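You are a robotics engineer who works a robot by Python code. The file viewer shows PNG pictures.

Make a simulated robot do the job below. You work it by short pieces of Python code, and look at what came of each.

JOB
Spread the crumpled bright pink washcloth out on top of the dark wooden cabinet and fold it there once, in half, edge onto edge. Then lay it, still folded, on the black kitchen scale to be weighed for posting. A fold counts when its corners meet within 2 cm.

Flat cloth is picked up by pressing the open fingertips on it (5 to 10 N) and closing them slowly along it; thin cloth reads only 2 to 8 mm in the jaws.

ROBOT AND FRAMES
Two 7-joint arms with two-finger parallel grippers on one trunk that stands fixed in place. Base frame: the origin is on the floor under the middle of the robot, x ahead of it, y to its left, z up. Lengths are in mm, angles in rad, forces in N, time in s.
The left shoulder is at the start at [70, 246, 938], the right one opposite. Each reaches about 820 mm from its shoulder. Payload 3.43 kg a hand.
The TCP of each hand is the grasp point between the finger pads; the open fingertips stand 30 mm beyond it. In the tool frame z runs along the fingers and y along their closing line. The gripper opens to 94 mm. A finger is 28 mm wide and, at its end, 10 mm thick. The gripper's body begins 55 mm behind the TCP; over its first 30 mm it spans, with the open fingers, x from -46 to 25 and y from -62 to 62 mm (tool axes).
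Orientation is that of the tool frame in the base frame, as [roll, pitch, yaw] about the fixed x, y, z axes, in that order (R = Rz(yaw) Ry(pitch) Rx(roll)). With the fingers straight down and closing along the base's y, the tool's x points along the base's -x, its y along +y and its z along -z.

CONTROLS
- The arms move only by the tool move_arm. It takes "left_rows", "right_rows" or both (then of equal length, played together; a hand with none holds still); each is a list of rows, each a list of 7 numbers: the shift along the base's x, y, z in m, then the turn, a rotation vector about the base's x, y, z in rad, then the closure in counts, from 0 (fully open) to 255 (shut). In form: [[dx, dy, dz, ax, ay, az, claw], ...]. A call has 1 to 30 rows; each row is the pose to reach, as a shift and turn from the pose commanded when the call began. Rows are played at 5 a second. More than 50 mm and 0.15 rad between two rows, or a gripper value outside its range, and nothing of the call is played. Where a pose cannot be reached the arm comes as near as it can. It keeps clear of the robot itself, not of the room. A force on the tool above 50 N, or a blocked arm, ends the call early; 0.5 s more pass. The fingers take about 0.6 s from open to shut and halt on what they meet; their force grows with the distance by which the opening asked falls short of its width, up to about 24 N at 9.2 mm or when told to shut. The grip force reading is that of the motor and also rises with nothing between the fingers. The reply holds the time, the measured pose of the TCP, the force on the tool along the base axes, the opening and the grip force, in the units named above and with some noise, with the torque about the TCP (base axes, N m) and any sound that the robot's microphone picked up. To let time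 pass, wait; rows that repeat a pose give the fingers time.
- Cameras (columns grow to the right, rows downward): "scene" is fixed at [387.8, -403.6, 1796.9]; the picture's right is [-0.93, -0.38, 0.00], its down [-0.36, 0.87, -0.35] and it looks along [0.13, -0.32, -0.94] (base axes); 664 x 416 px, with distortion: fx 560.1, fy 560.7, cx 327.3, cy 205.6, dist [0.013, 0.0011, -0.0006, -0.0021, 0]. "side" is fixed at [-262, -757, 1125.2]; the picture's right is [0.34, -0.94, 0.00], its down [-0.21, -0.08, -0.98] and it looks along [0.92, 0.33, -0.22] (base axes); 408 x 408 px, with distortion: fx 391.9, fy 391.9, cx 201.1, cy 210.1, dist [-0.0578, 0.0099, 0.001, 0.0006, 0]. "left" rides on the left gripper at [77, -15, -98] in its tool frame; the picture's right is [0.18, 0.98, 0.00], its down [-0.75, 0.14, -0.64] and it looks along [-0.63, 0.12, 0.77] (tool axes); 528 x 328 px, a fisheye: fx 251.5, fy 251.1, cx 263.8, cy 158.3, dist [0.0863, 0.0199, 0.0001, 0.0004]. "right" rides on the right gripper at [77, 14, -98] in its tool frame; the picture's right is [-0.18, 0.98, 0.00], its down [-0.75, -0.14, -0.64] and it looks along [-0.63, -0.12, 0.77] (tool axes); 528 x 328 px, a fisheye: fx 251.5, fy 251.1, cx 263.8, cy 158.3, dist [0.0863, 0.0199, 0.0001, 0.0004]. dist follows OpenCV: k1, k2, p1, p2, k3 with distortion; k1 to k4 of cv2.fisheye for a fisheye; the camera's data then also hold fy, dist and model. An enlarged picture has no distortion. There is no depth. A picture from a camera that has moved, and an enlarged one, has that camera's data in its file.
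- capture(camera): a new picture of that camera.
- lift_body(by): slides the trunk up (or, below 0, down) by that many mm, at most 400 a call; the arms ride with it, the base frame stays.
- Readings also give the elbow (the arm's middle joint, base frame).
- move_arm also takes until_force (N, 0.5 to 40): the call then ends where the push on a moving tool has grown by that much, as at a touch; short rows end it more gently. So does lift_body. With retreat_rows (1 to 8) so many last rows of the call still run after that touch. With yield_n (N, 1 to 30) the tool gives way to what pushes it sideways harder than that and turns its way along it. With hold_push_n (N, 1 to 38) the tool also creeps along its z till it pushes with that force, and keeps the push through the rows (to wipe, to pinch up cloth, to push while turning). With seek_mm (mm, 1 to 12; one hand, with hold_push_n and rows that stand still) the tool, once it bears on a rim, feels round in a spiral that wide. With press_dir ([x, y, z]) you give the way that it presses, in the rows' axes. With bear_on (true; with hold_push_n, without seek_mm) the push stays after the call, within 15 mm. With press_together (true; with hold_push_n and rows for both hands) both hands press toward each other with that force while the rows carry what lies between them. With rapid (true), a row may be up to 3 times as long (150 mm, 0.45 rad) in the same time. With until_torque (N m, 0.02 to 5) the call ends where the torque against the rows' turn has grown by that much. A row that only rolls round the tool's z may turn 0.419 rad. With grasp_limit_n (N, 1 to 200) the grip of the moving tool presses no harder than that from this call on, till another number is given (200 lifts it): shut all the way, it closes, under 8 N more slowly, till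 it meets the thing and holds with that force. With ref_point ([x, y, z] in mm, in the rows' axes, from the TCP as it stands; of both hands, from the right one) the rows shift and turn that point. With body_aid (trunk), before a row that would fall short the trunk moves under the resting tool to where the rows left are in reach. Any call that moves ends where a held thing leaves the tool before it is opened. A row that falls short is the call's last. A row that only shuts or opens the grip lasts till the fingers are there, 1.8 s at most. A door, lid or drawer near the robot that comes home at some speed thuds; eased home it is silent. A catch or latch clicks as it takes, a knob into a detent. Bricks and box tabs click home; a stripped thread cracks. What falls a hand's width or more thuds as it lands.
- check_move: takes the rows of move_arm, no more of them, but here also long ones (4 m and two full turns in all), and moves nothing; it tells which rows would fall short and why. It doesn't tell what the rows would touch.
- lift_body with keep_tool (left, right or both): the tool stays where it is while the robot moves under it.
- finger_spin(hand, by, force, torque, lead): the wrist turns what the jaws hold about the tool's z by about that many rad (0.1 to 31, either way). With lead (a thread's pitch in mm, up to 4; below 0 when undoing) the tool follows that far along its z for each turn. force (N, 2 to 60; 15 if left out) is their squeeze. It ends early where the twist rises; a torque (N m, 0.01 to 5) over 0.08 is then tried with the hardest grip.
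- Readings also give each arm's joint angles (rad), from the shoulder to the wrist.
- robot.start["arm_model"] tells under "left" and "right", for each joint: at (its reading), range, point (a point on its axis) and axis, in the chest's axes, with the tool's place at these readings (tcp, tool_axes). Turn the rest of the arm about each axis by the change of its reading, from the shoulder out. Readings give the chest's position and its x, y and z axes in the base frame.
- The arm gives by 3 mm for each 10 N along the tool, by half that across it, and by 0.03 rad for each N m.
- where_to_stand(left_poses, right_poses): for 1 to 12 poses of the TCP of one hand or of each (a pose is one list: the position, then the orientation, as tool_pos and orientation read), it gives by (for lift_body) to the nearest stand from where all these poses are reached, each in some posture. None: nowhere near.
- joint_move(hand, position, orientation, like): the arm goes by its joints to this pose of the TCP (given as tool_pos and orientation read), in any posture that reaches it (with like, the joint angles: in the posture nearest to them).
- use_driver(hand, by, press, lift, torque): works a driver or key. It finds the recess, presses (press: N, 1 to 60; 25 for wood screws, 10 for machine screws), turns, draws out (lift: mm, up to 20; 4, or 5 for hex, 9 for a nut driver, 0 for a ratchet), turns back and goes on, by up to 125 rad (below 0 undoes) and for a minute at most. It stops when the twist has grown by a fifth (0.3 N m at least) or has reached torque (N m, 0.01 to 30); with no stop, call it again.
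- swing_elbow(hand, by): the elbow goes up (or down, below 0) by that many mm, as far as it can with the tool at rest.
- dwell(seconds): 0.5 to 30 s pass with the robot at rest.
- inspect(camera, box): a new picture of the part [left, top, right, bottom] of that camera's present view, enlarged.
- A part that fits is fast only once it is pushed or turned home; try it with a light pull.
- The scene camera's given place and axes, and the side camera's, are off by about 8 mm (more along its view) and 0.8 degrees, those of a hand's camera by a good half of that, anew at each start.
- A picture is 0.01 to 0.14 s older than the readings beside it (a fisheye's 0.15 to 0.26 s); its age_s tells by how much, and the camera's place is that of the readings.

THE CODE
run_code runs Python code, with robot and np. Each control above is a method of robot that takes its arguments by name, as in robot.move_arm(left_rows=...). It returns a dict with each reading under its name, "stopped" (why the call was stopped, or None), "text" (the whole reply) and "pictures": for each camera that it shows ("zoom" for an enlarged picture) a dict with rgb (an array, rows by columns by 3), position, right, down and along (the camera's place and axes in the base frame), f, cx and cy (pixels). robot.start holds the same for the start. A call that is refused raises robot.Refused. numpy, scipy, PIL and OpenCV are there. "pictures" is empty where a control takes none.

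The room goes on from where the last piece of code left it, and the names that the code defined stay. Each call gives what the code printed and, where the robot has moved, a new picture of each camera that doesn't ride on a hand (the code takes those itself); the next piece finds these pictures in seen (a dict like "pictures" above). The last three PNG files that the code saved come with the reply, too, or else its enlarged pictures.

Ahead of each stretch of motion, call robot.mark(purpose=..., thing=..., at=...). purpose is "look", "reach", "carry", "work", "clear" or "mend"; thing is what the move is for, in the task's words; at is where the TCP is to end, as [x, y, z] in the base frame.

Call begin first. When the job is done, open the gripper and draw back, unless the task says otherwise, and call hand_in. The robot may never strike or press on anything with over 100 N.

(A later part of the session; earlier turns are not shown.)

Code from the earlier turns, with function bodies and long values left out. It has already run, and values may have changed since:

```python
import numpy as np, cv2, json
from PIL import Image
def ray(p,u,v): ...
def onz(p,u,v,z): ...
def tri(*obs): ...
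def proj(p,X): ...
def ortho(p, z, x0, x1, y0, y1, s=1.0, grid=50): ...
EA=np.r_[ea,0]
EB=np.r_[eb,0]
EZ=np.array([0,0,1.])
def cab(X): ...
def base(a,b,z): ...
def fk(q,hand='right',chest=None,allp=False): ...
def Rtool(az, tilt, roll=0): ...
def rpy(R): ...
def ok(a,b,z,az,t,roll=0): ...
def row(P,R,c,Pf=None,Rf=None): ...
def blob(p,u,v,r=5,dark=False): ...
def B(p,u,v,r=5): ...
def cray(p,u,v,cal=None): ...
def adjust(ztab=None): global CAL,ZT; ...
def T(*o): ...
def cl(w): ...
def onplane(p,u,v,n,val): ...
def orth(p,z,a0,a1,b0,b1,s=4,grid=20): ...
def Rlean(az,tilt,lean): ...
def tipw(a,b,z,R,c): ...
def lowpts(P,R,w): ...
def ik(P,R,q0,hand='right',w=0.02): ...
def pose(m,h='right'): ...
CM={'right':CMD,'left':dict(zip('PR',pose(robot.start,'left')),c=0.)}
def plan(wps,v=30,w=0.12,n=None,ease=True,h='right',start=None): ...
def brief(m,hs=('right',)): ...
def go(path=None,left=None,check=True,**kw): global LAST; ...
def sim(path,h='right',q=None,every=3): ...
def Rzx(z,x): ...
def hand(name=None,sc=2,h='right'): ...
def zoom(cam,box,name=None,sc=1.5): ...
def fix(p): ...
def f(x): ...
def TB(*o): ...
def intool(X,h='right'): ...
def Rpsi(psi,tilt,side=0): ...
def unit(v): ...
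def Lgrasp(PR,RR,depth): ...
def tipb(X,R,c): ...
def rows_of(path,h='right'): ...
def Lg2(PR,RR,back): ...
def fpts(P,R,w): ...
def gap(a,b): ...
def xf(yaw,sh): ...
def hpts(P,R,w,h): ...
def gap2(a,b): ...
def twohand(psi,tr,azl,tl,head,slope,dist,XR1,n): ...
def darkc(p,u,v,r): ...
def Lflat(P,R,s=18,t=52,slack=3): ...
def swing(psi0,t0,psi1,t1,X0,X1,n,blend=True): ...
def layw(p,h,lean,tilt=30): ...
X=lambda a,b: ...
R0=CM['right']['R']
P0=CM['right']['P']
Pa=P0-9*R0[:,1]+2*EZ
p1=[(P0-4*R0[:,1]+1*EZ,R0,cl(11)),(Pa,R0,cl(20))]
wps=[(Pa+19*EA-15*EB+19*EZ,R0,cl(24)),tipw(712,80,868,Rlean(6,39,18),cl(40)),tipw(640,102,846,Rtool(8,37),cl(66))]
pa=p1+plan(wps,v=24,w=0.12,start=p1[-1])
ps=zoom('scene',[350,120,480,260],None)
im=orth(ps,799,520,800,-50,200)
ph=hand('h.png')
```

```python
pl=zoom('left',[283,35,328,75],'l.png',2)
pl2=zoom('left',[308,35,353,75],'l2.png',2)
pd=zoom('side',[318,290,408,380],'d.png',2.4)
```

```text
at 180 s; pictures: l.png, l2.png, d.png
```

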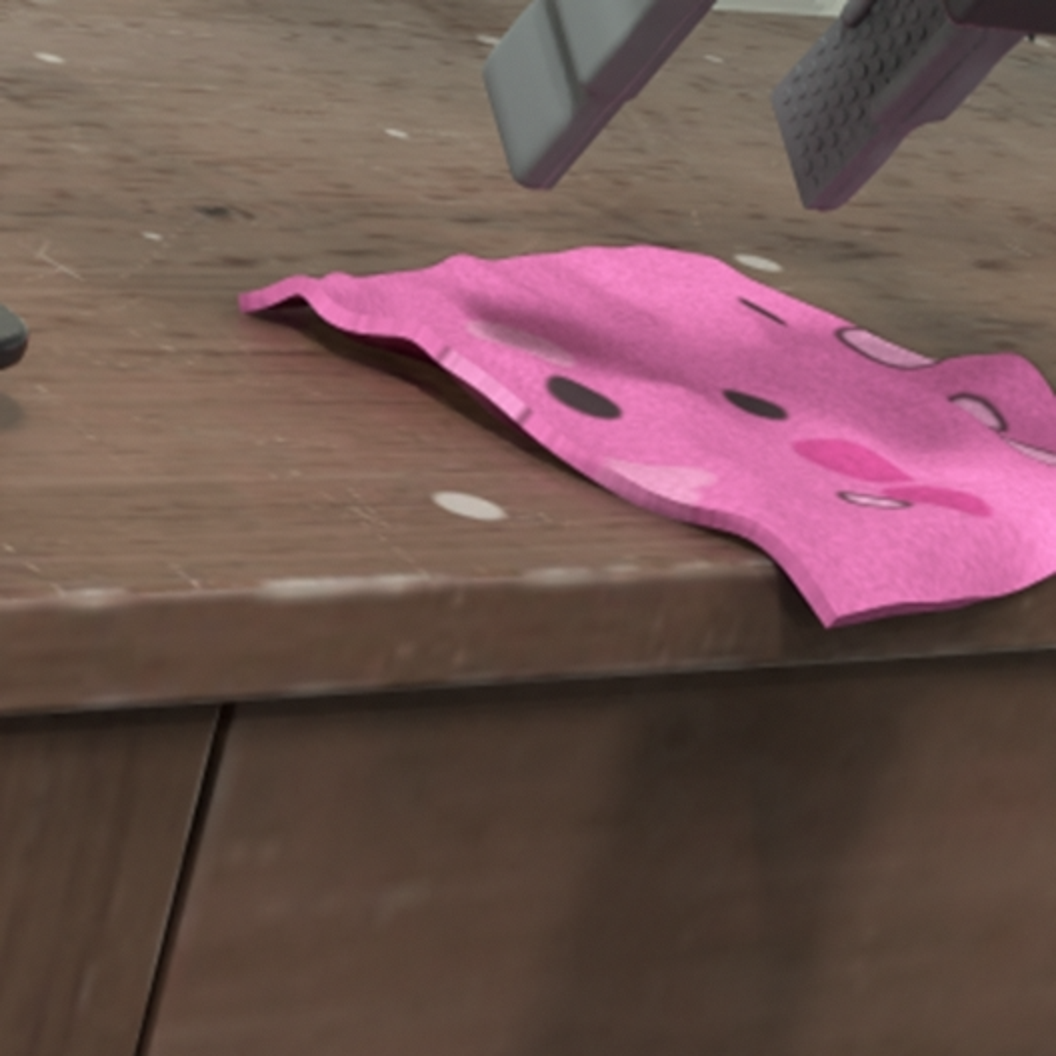

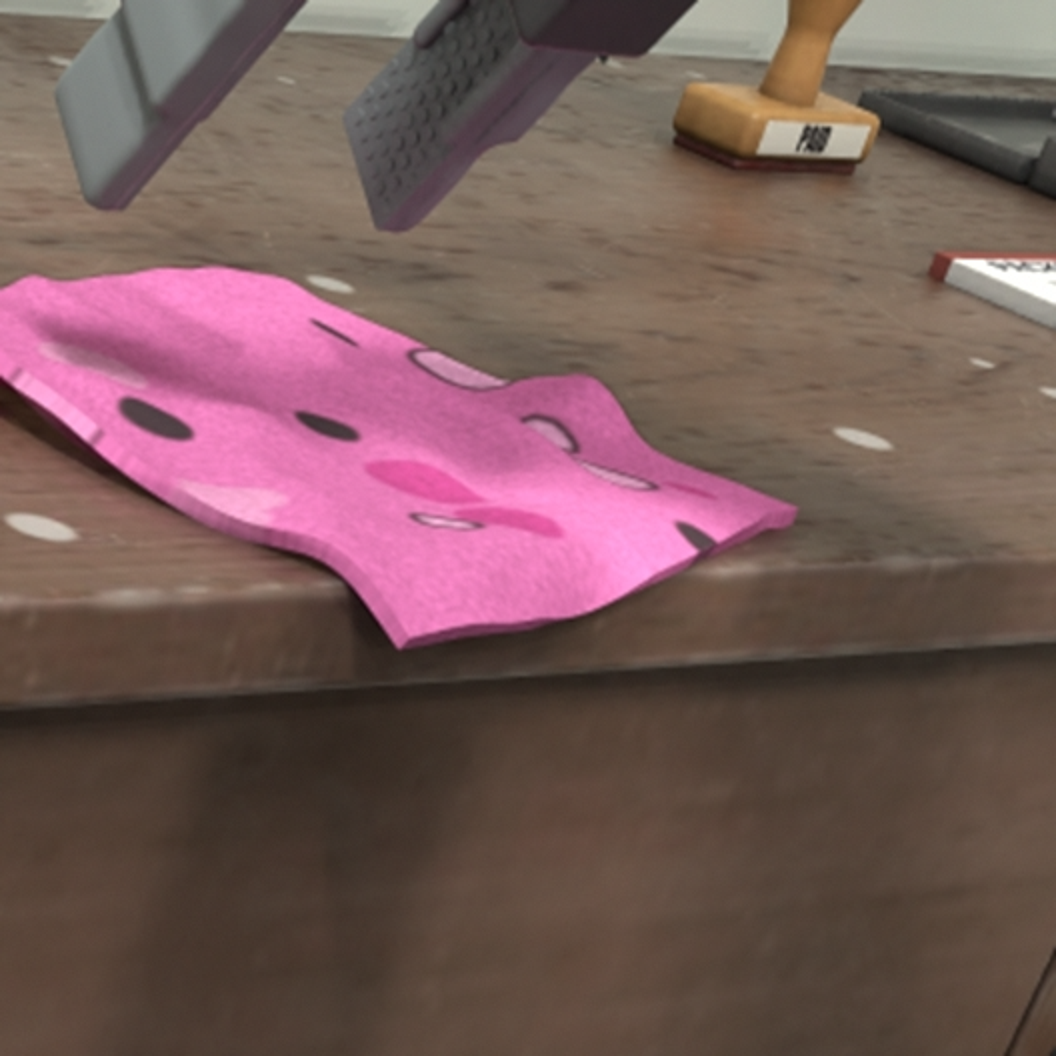

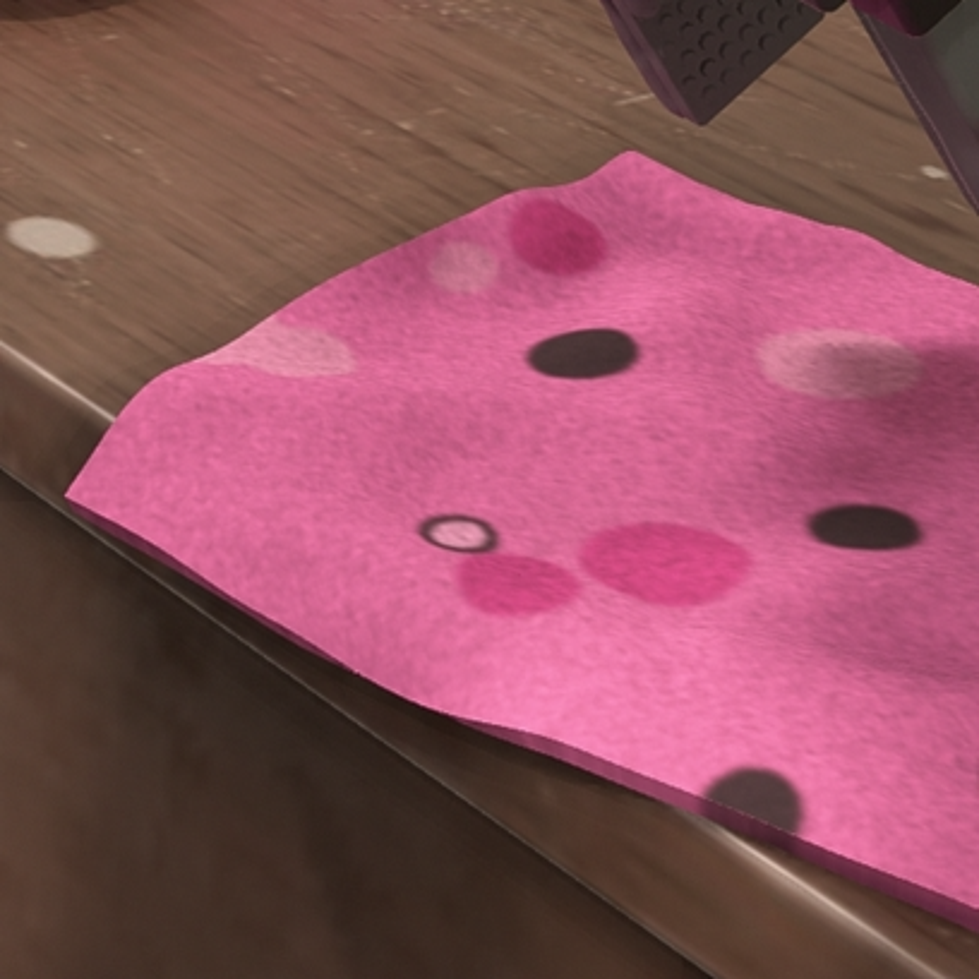

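```python
X=lambda a,b:proj(fix(ps),base(a,b,799)[None])[0]
print('L far mark',T((ps,*X(579.5,86)),(pl,449/2,345/2)))
print('L near mark',T((ps,*X(580.5,59.5)),(pl,529/2,409/2)))
print('black dot',T((ps,*X(611,75)),(pl,585/2,398/2)))
print('far-left corner',T((ps,*X(569,140)),(pl,241/2,294/2)))
print('table spot',T((ps,*X(540,28.3)),(pl,469/2,506/2)))
print('near-left corner',T((ps,*X(597.3,-20.3)),(pl,833/2,617/2)))
print('black dot side',T((ps,*X(611,75)),(pd,583/2.4,353/2.4)))
print('red dot side',T((ps,*X(586.3,98)),(pd,559/2.4,237/2.4)))
print('spot side',T((ps,*X(540,28.3)),(pd,52/2.4,237/2.4)))
print('FL',T((ph,868/2,391/2),(pl2,795/2,507/2)))
print('black2',T((ph,608/2,327/2),(pl2,328/2,426/2)))
print('black3',T((ph,707/2,149/2),(pl2,335/2,333/2)))
print('small ring',T((ph,766/2,309/2),(pl2,551/2,434/2)))
for v in (260,280,300,320):
    u=np.interp(v,[225,290,335,391],[794,822,838,868]); print(v,T((ph,u/2,v/2),(pl2,588/2,375/2)))
print('far-right',cab(onplane(ph,696/2,33/2,'z',800)) if False else onplane(ph,696/2,33/2,'z',800))
```

```text
L far mark (array([577.2,  85. , 804.7]), [1.1, 1.1])
L near mark (array([579.2,  59.9, 801. ]), [1.2, 1.2])
black dot (array([610.8,  76.2, 797.3]), [1.0, 1.0])
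far-left corner (array([569.1, 142. , 795.8]), [1.0, 1.0])
table spot (array([540.5,  30.5, 793.4]), [1.0, 1.0])
near-left corner (array([599.2, -16.9, 788.6]), [1.6, 1.6])
black dot side (array([610.4,  74.3, 801. ]), [0.1, 0.1])
red dot side (array([584.8,  96.2, 804.3]), [0.1, 0.1])
spot side (array([540.4,  28.9, 796.9]), [0.0, 0.0])
FL (array([757.2,  21. , 798.6]), [2.5, 2.5])
black2 (array([661.3,  74.2, 796.4]), [1.6, 1.6])
black3 (array([717.9, 130.9, 797. ]), [1.8, 1.8])
small ring (array([722.5,  64.8, 798.2]), [1.9, 1.9])
260 (array([742.3,  78. , 806.1]), [0.6, 0.6])
280 (array([740. ,  72.4, 808.5]), [3.8, 3.8])
300 (array([737.5,  67. , 811. ]), [6.8, 6.8])
320 (array([734.9,  61.7, 813.7]), [9.7, 9.7])
far-right [729.7 176.3 800. ]
at 180 s; pictures: none, as the robot has not moved
```

```python
Rs=Rtool(3,35)
pa=plan([tipw(642,103,815,Rs,cl(66))],v=16,w=0.1)
print(len(pa),lowpts(*pa[-1][:2],66))
robot.mark(purpose='reach',thing='pink washcloth: fingertips on it to slide it wholly onto the top',at=[float(x) for x in tipw(642,103,807,Rs,0)[0]])
m=go(pa)
m=go([tipw(642,103,z,Rs,cl(66)) for z in (812,809.5,807.5,805.5,803.5,801.5)],until_force=2.5)
print(m['stopped']); P,R=pose(m,'right'); print(cab(P+30*R[:,2]),lowpts(P,R,66))
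pl=zoom('left',[283,30,343,75],'l.png',1.6)
```

```text
3 {'tipL': [608.0, 93.0, 807.0], 'tipR': [674.0, 90.0, 807.0], 'body': [608.0, 18.0, 858.0], 'cam': [633.0, 84.0, 939.0]}
right t 181.0 tcp [ 371.4 -856.5  840.9] cab [643.1  87.  840.9] F [-0.3 -0.2  0.2] w 66.4 gf 0.2 q [-0.808, 1.424, -1.953, 1.038, 0.766, 1.45, -0.272] elbow [66.5, -537.8, 921.8]
chest 940.1 
right t 182.6 tcp [ 370.1 -855.4  835.4] cab [643.2  85.3 835.4] F [-0.7  1.5  1.7] w 66.4 gf 0.1 q [-0.806, 1.417, -1.969, 1.045, 0.777, 1.435, -0.26] elbow [68.5, -534.8, 920.0]
chest 940.1 ["stopped in row 5 (right hand): the force on the tool changed by as much as was asked; the commanded pose now lies on the row's line, as far along as the tool got"]
stopped in row 5 (right hand): the force on the tool changed by as much as was asked; the commanded pose now lies on the row's line, as far along as the tool got
[644.1 102.7 810.9] {'tipL': [601.0, 93.0, 802.0], 'tipR': [677.0, 90.0, 803.0], 'body': [610.0, 17.0, 853.0], 'cam': [634.0, 82.0, 935.0]}
at 183 s; pictures: scene, side, l.png
```

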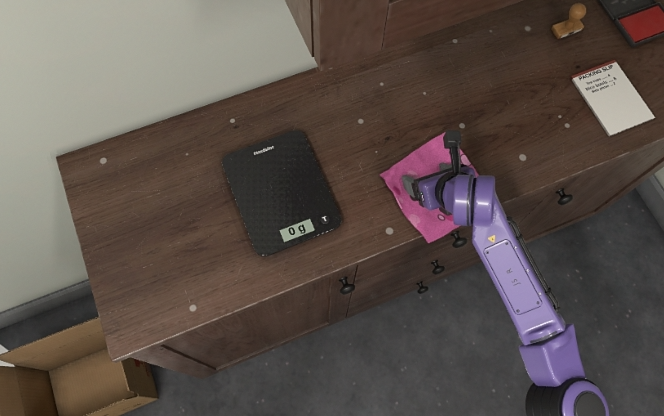

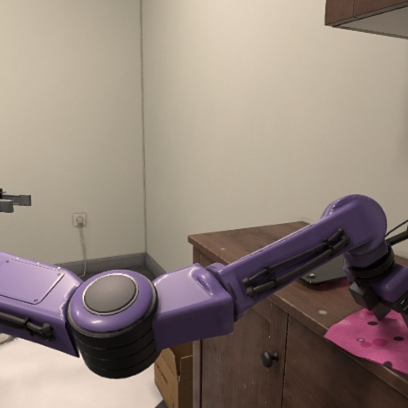

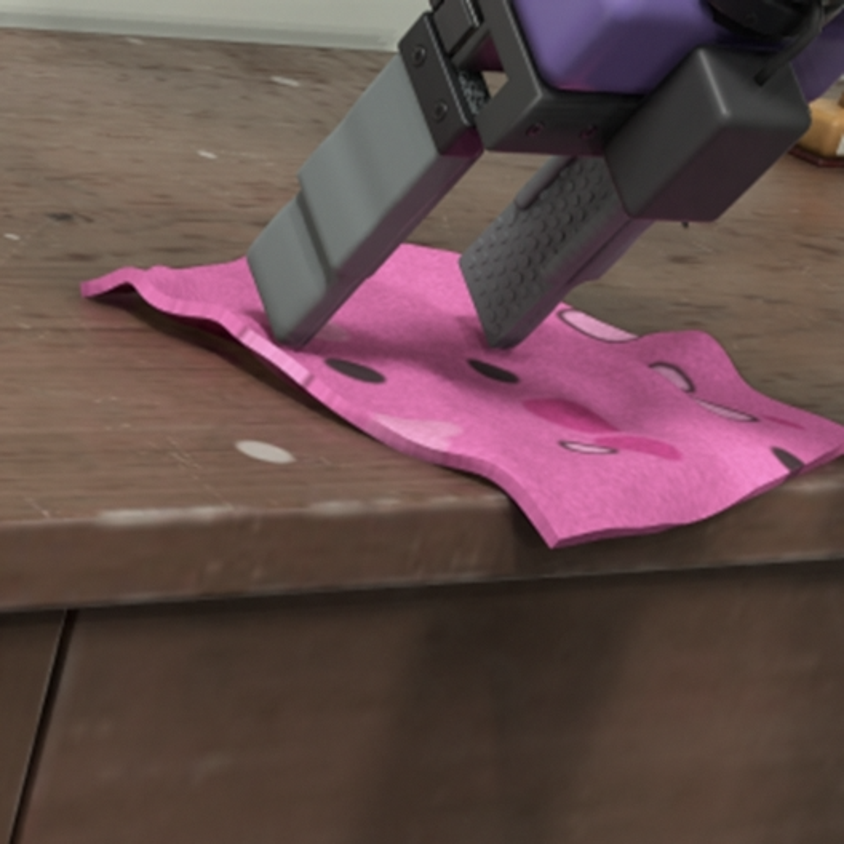

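```python
P,R=pose(LAST,'right'); z0=cab(P+30*R[:,2])[2]
pa=plan([tipw(624,124,z0,Rtool(18,35),cl(66))],v=4.5,w=0.04)
print(len(pa))
robot.mark(purpose='work',thing='pink washcloth: slide it wholly onto the cabinet top',at=[float(x) for x in pa[-1][0]])
m=go(pa,hold_push_n=3,press_dir=[0,0,-1])
print(m['stopped']); P,R=pose(m,'right'); print(cab(P+30*R[:,2]),lowpts(P,R,66))
ps=zoom('scene',[350,120,480,260],None)
im=orth(ps,799,500,780,-30,220);Image.fromarray(im).save('o.png')
pl=zoom('left',[278,25,348,75],'l.png',1.6)
ph=hand('h.png')
```

```text
9
right t 184.9 tcp [ 404.2 -854.9  834.9] cab [618.4 108.7 834.9] F [-0.5 -1.3  3.2] w 66.4 gf 0.0 q [-0.855, 1.578, -2.103, 0.962, 0.766, 1.395, 0.133] elbow [99.8, -534.6, 945.0]
chest 940.1 
None
[623.7 125.2 810.4] {'tipL': [589.0, 124.0, 802.0], 'tipR': [652.0, 104.0, 802.0], 'body': [569.0, 52.0, 853.0], 'cam': [610.0, 108.0, 934.0]}
at 185 s; pictures: scene, side, o.png, l.png, h.png
```

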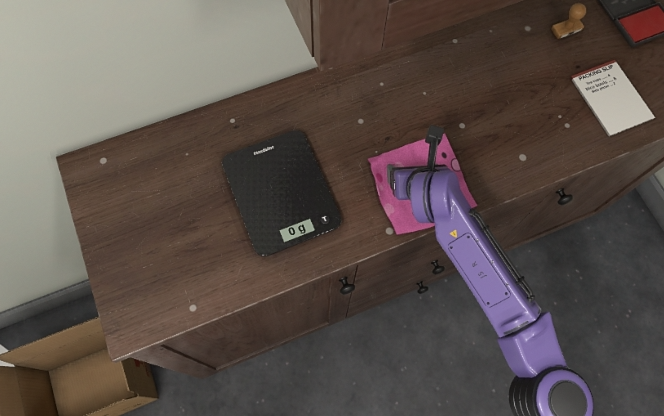

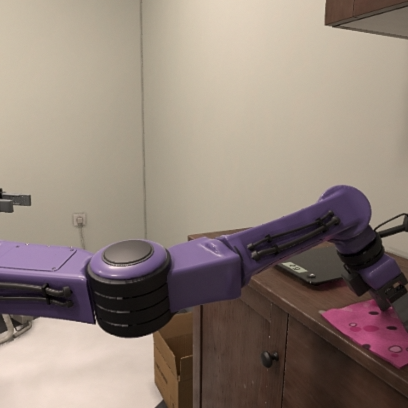

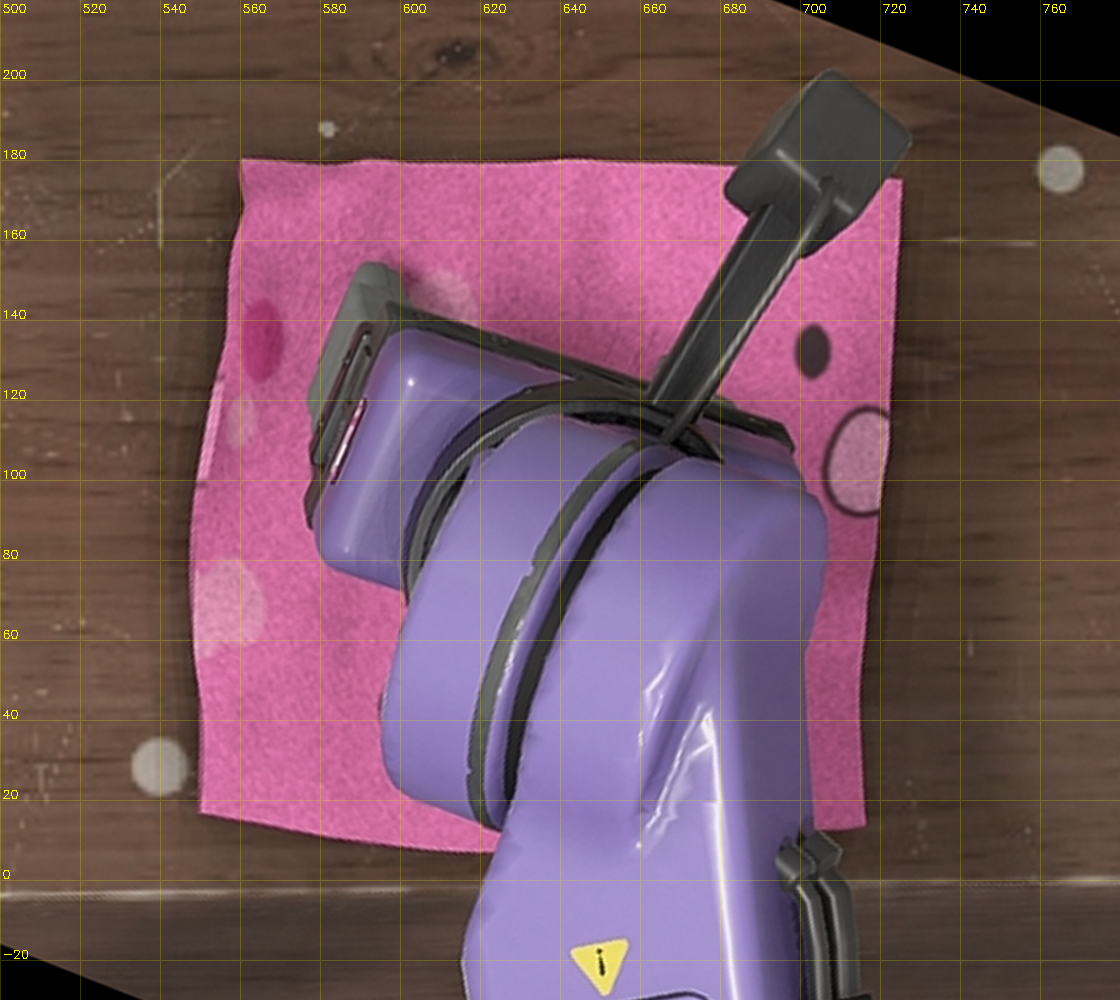

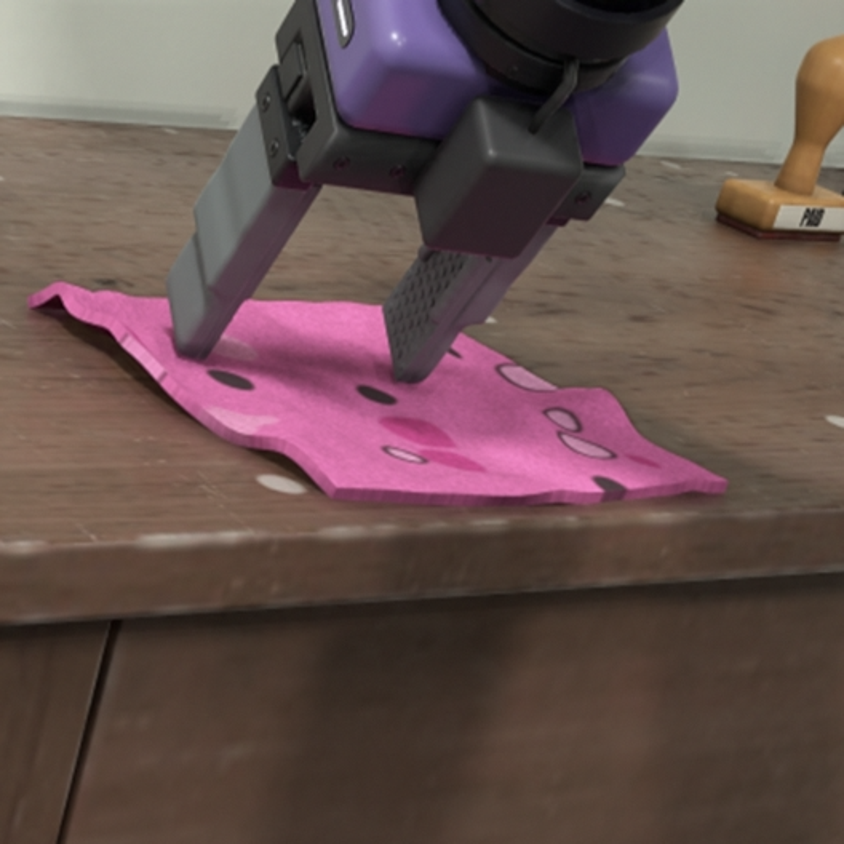

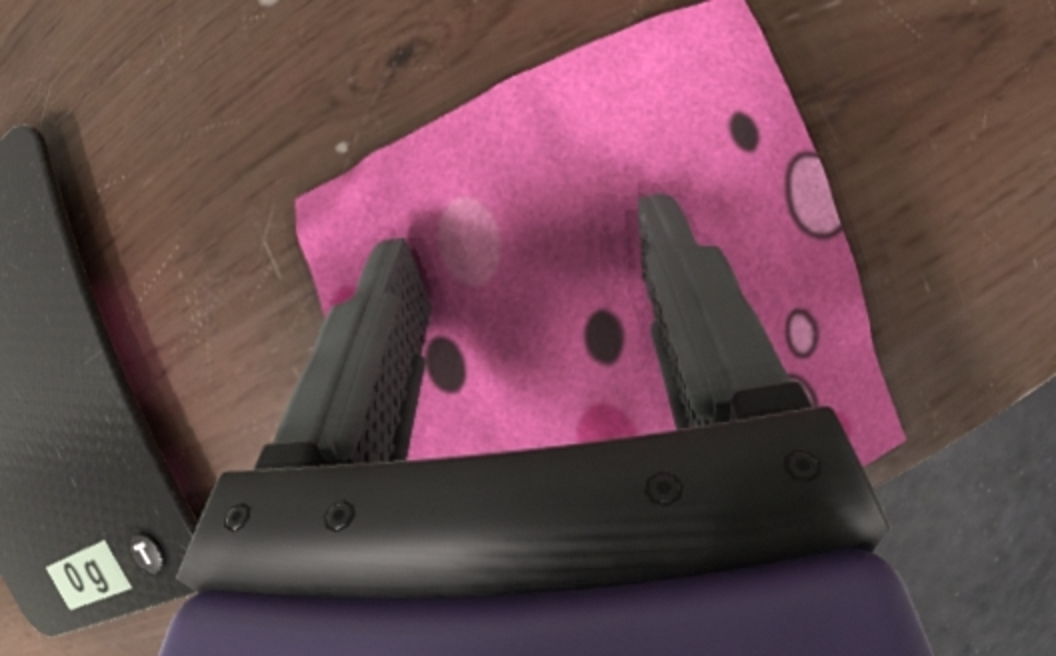

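```python
wps=[tipw(628,118,832,Rtool(16,35),cl(62)),tipw(670,100,848,Rlean(9,34,3),cl(44)),tipw(707,86,842,Rlean(3,33,6),cl(28))]
pa=plan(wps,v=20,w=0.1)
print(len(pa))
robot.mark(purpose='reach',thing="pink washcloth: middle of its right edge, to fold it",at=[float(x) for x in tipw(707,86,809,Rlean(3,33,6),0)[0]])
m=go(pa)
ps=zoom('scene',[350,120,480,260],None)
im=orth(ps,799,500,780,-30,220);Image.fromarray(im).save('o.png')
pl=zoom('left',[305,35,350,72],'l.png',2)
ph=hand('h.png')
```

```text
7
right t 186.9 tcp [ 311.4 -891.6  863.6] cab [710.5  70.4 863.6] F [-0.1  0.5  0.6] w 28.5 gf 0.0 q [-0.667, 1.452, -1.868, 0.787, 0.738, 1.599, -0.572] elbow [73.6, -535.8, 929.7]
chest 940.1
at 187 s; pictures: scene, side, o.png, l.png, h.png
```

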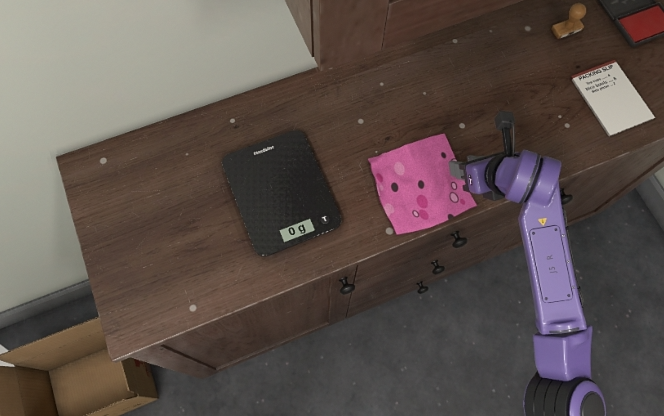

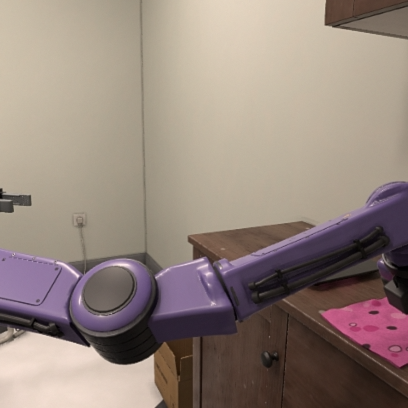

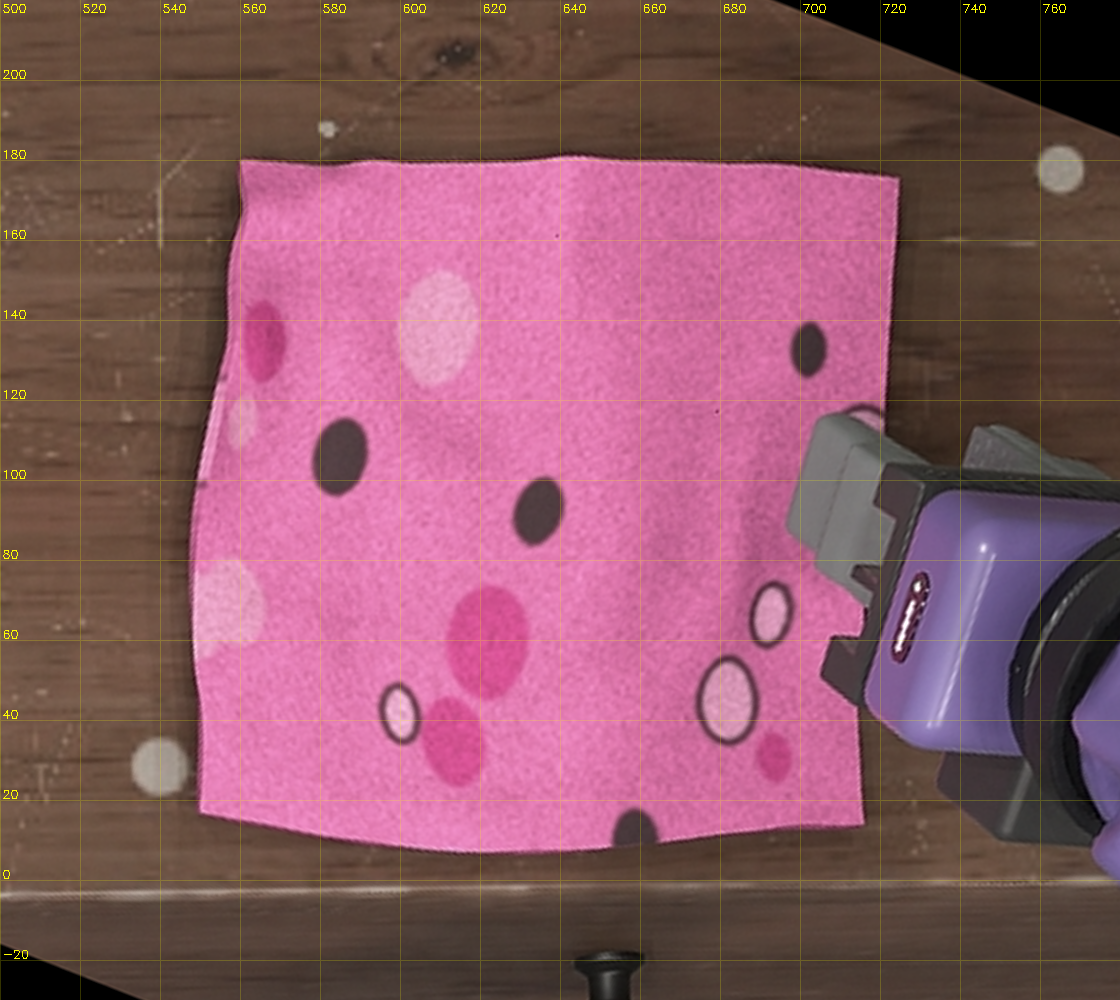

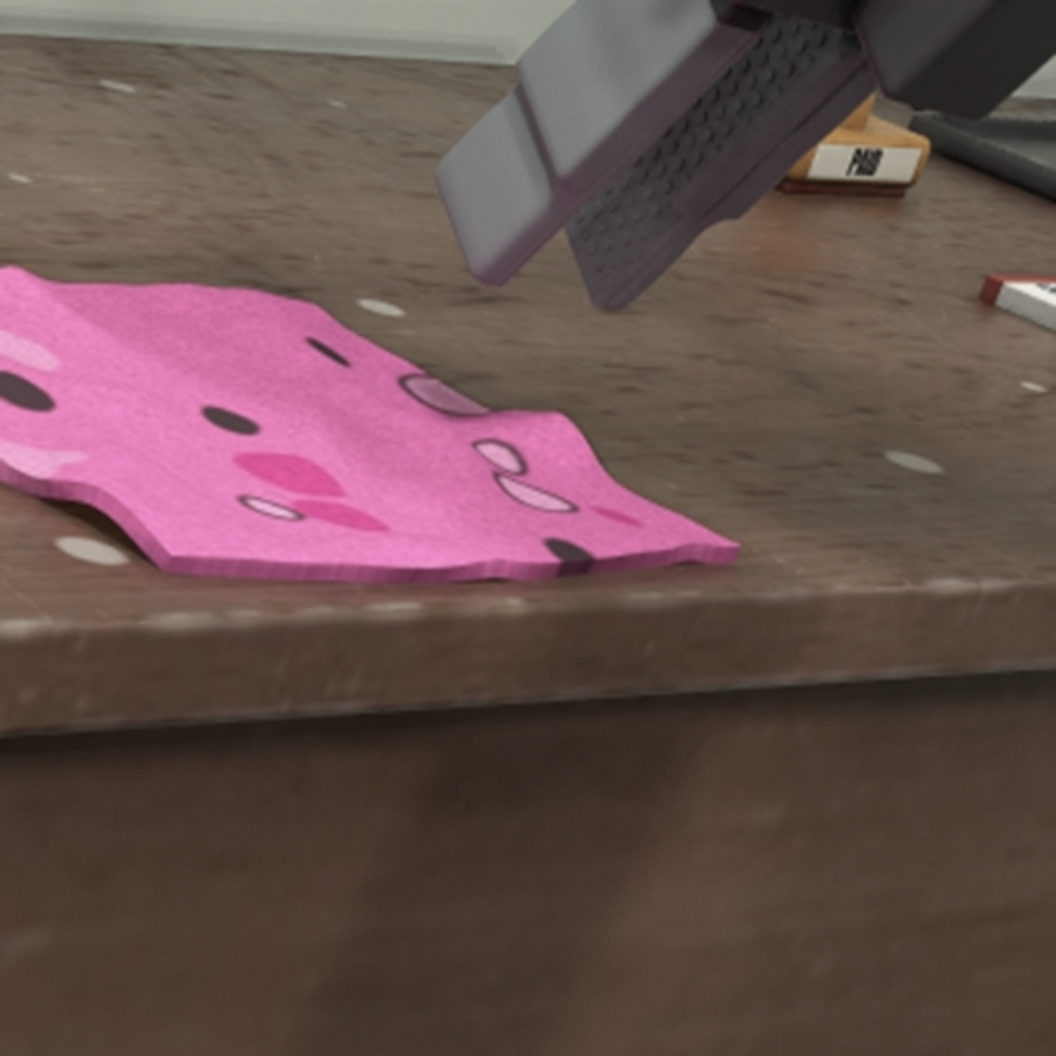

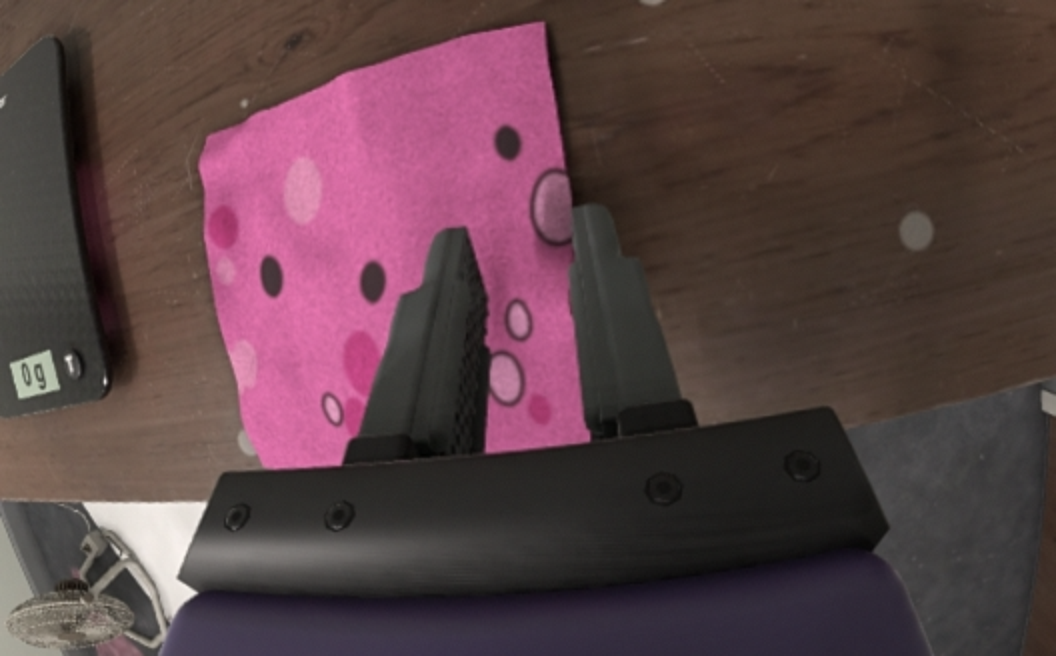

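```python
for u,v in [(313,303),(430,374),(490,411),(520,411),(560,412),(585,440),(608,475),(660,505),(738,546)]:
    best=None
    for z in np.arange(785,825,0.25):
        X=np.array(onplane(pl,u/2,v/2,'z',z)); 
        ae=np.interp(X[1],[13,45,68,90,120,175],[716,714,714.5,718.5,721,724.5])
        e=abs(X[0]-ae)
        if best is None or e<best[0]: best=(e,X)
    print((u,v),np.round(best[1],1))
print('hand cam edge', onplane(ph,573/2,243/2,'z',803), onplane(ph,545/2,22/2,'z',800), onplane(ph,507/2,142/2,'z',800.5), onplane(ph,519/2,320/2,'z',802), onplane(ph,373/2,282/2,'z',800.5))
```

```text
(313, 303) [723.7 165.8 797.5]
(430, 374) [721.3 122.1 796.2]
(490, 411) [719.4  99.8 795.8]
(520, 411) [718.9  91.1 798.8]
(560, 412) [716.5  78.  803. ]
(585, 440) [714.9  67.4 800.8]
(608, 475) [714.5  57.7 796.8]
(660, 505) [714.5  41.4 796.2]
(738, 546) [715.2  18.4 796. ]
hand cam edge [719.   89.9 803. ] [725.7 174.6 800. ] [702.2 132.1 800.5] [693.5  65.8 802. ] [636.   91.6 800.5]
at 187 s; pictures: none, as the robot has not moved
```

```python
Rg=Rlean(3,33,2.5)
m=go(plan([tipw(706,85,816,Rg,cl(30))],v=14,w=0.1))
m=go([tipw(706,85,z,Rg,cl(30)) for z in (812.5,810,808,806,804,802)],until_force=2.5)
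P,R=pose(m,'right'); tp=cab(P+30*R[:,2]); print(tp,lowpts(P,R,30))
pl=zoom('left',[310,40,350,72],'l.png',2)
ph=zoom('right',[200,60,340,220],'h.png',1.6)
```

```text
right t 188.5 tcp [ 312.8 -887.9  838.3] cab [707.   68.7 838.3] F [-0.5  0.4 -0.3] w 29.5 gf 0.1 q [-0.686, 1.389, -1.913, 0.888, 0.717, 1.548, -0.508] elbow [60.8, -533.9, 911.1]
chest 940.1 
right t 189.9 tcp [ 312.1 -888.5  834. ] cab [707.9  68.6 834. ] F [ 0.1 -0.8  1.3] w 29.8 gf 0.0 q [-0.682, 1.386, -1.927, 0.887, 0.728, 1.534, -0.506] elbow [62.3, -538.9, 910.7]
chest 940.1 ["stopped in row 5 (right hand): the force on the tool changed by as much as was asked; the commanded pose now lies on the row's line, as far along as the tool got"]
[707.7  85.1 808.9] {'tipL': [692.0, 74.0, 802.0], 'tipR': [732.0, 72.0, 800.0], 'body': [736.0, -1.0, 854.0], 'cam': [748.0, 68.0, 932.0]}
at 190 s; pictures: scene, side, l.png, h.png
```

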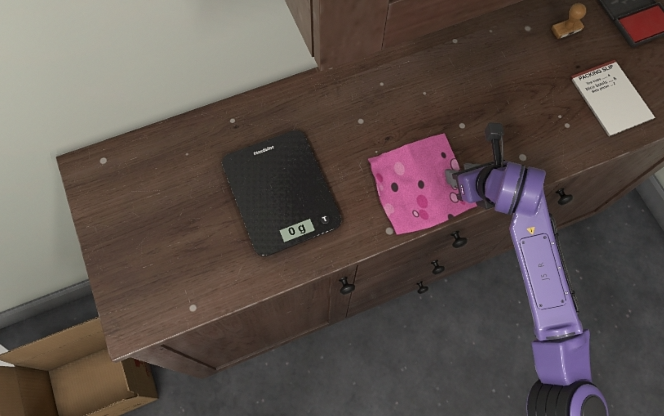

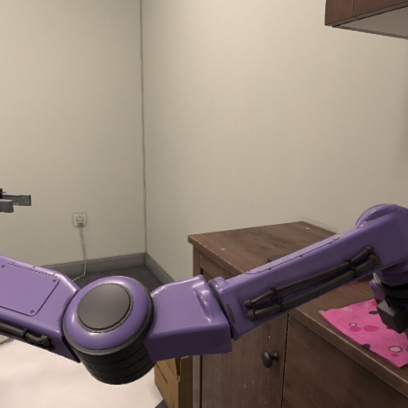

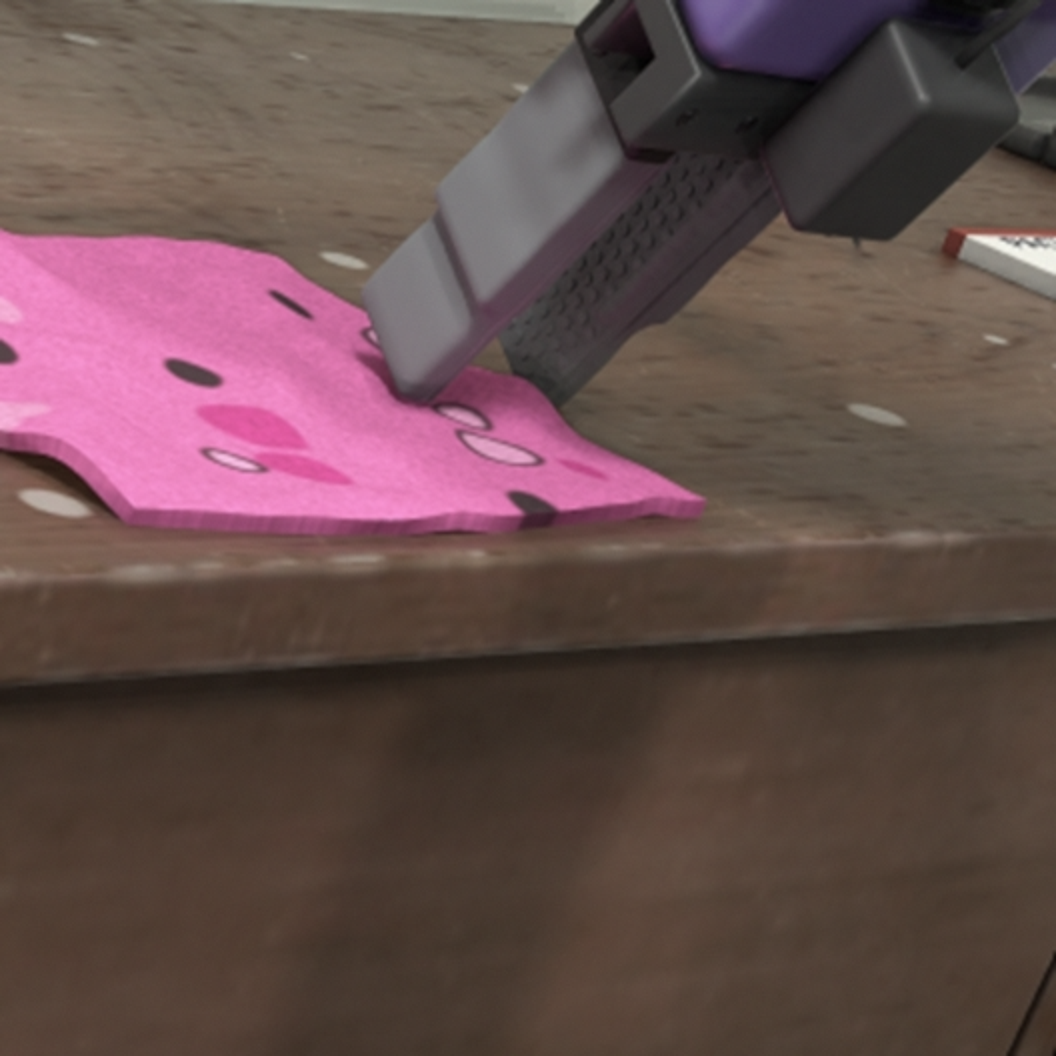

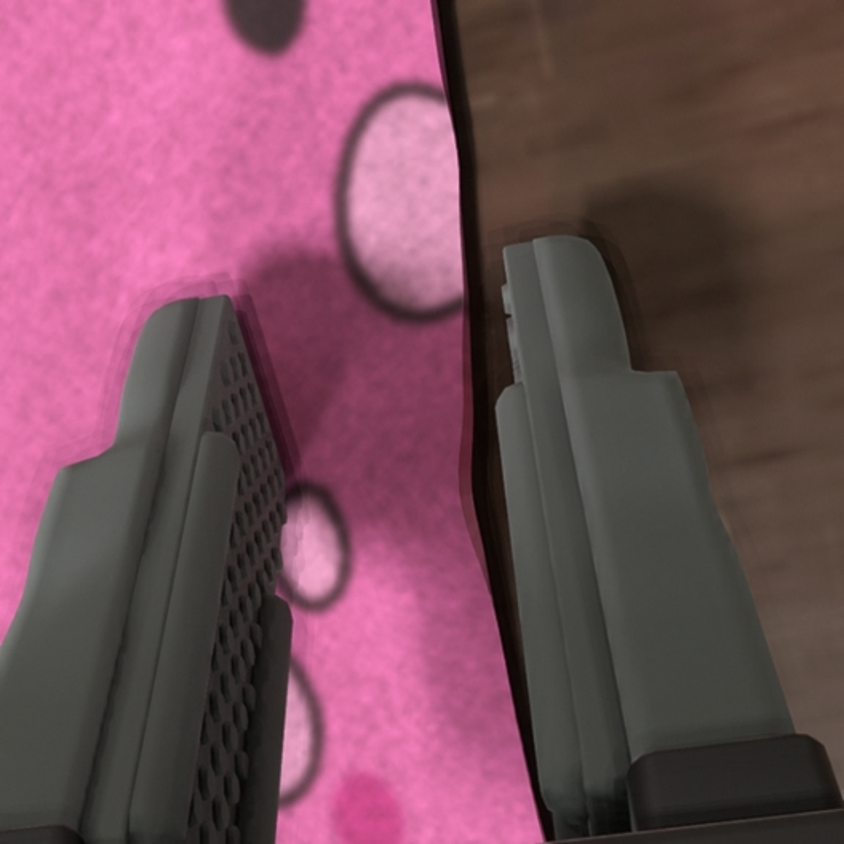

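```python
P0=CM['right']['P'].copy();Rg=CM['right']['R'];yh=unit(Rg[:,1]*np.array([1,1,0]))
pa=[(P0-(30-w)/2*yh,Rg,cl(w)) for w in (26,22,18,14,10)]
robot.mark(purpose='work',thing="pink washcloth: pinch up its right edge",at=[float(x) for x in P0-14*yh])
m=go(pa,hold_push_n=4,press_dir=[0,0,-1])
P,R=pose(m,'right'); tp=cab(P+30*R[:,2]); print(tp,lowpts(P,R,10))
pl=zoom('left',[310,40,350,72],'l.png',2)
ph=zoom('right',[200,60,340,220],'h.png',1.6)
```

```text
right t 191.3 tcp [ 319.5 -881.2  835. ] cab [697.5  68.6 835. ] F [-0.1 -0.4  4.8] w 10.0 gf 0.0 q [-0.682, 1.372, -1.936, 0.934, 0.721, 1.534, -0.468] elbow [58.7, -535.1, 908.7]
chest 940.1 
[697.2  85.  809.9] {'tipL': [691.0, 74.0, 802.0], 'tipR': [711.0, 73.0, 802.0], 'body': [725.0, -1.0, 855.0], 'cam': [737.0, 67.0, 933.0]}
at 191 s; pictures: scene, side, l.png, h.png
```

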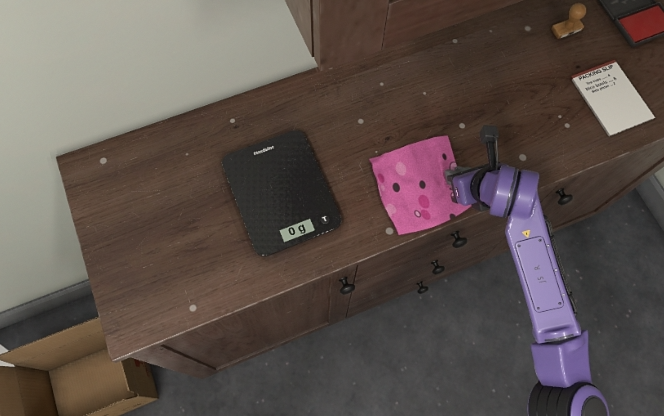

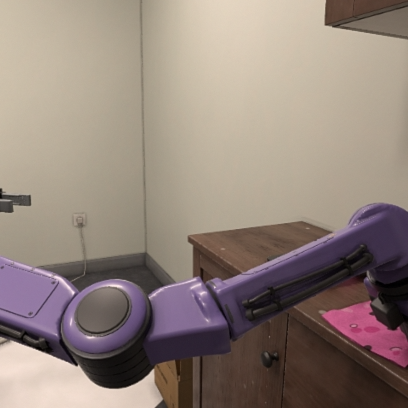

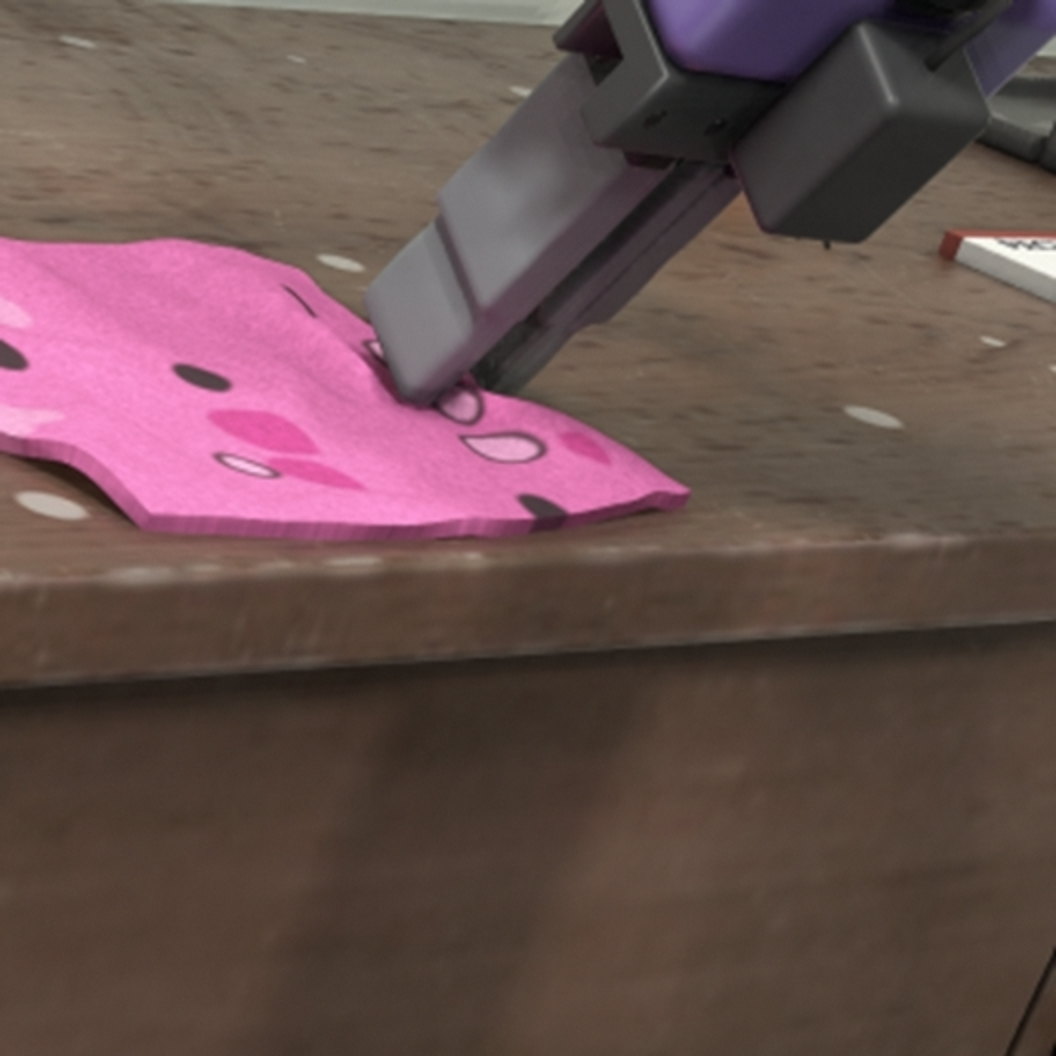

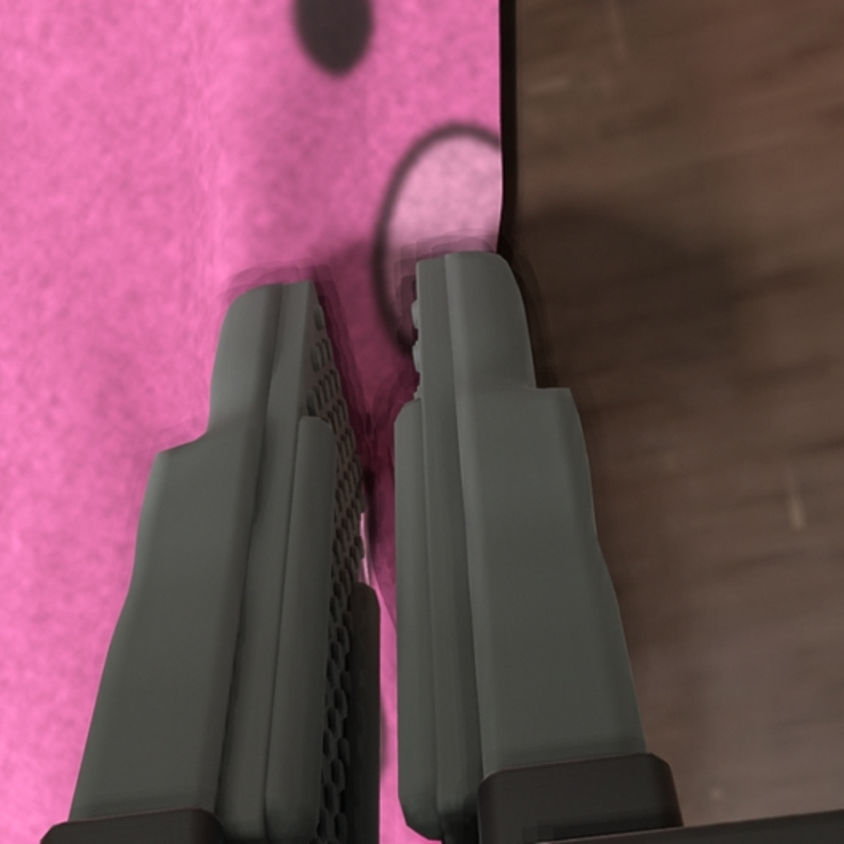

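```python
pl=zoom('left',[318,48,340,66],'l.png',2)
pd=zoom('side',[368,305,408,360],'d.png',2.4)
ps=zoom('scene',[425,150,485,220],'s.png',1.6)
```

```text
at 191 s; pictures: l.png, d.png, s.png
```

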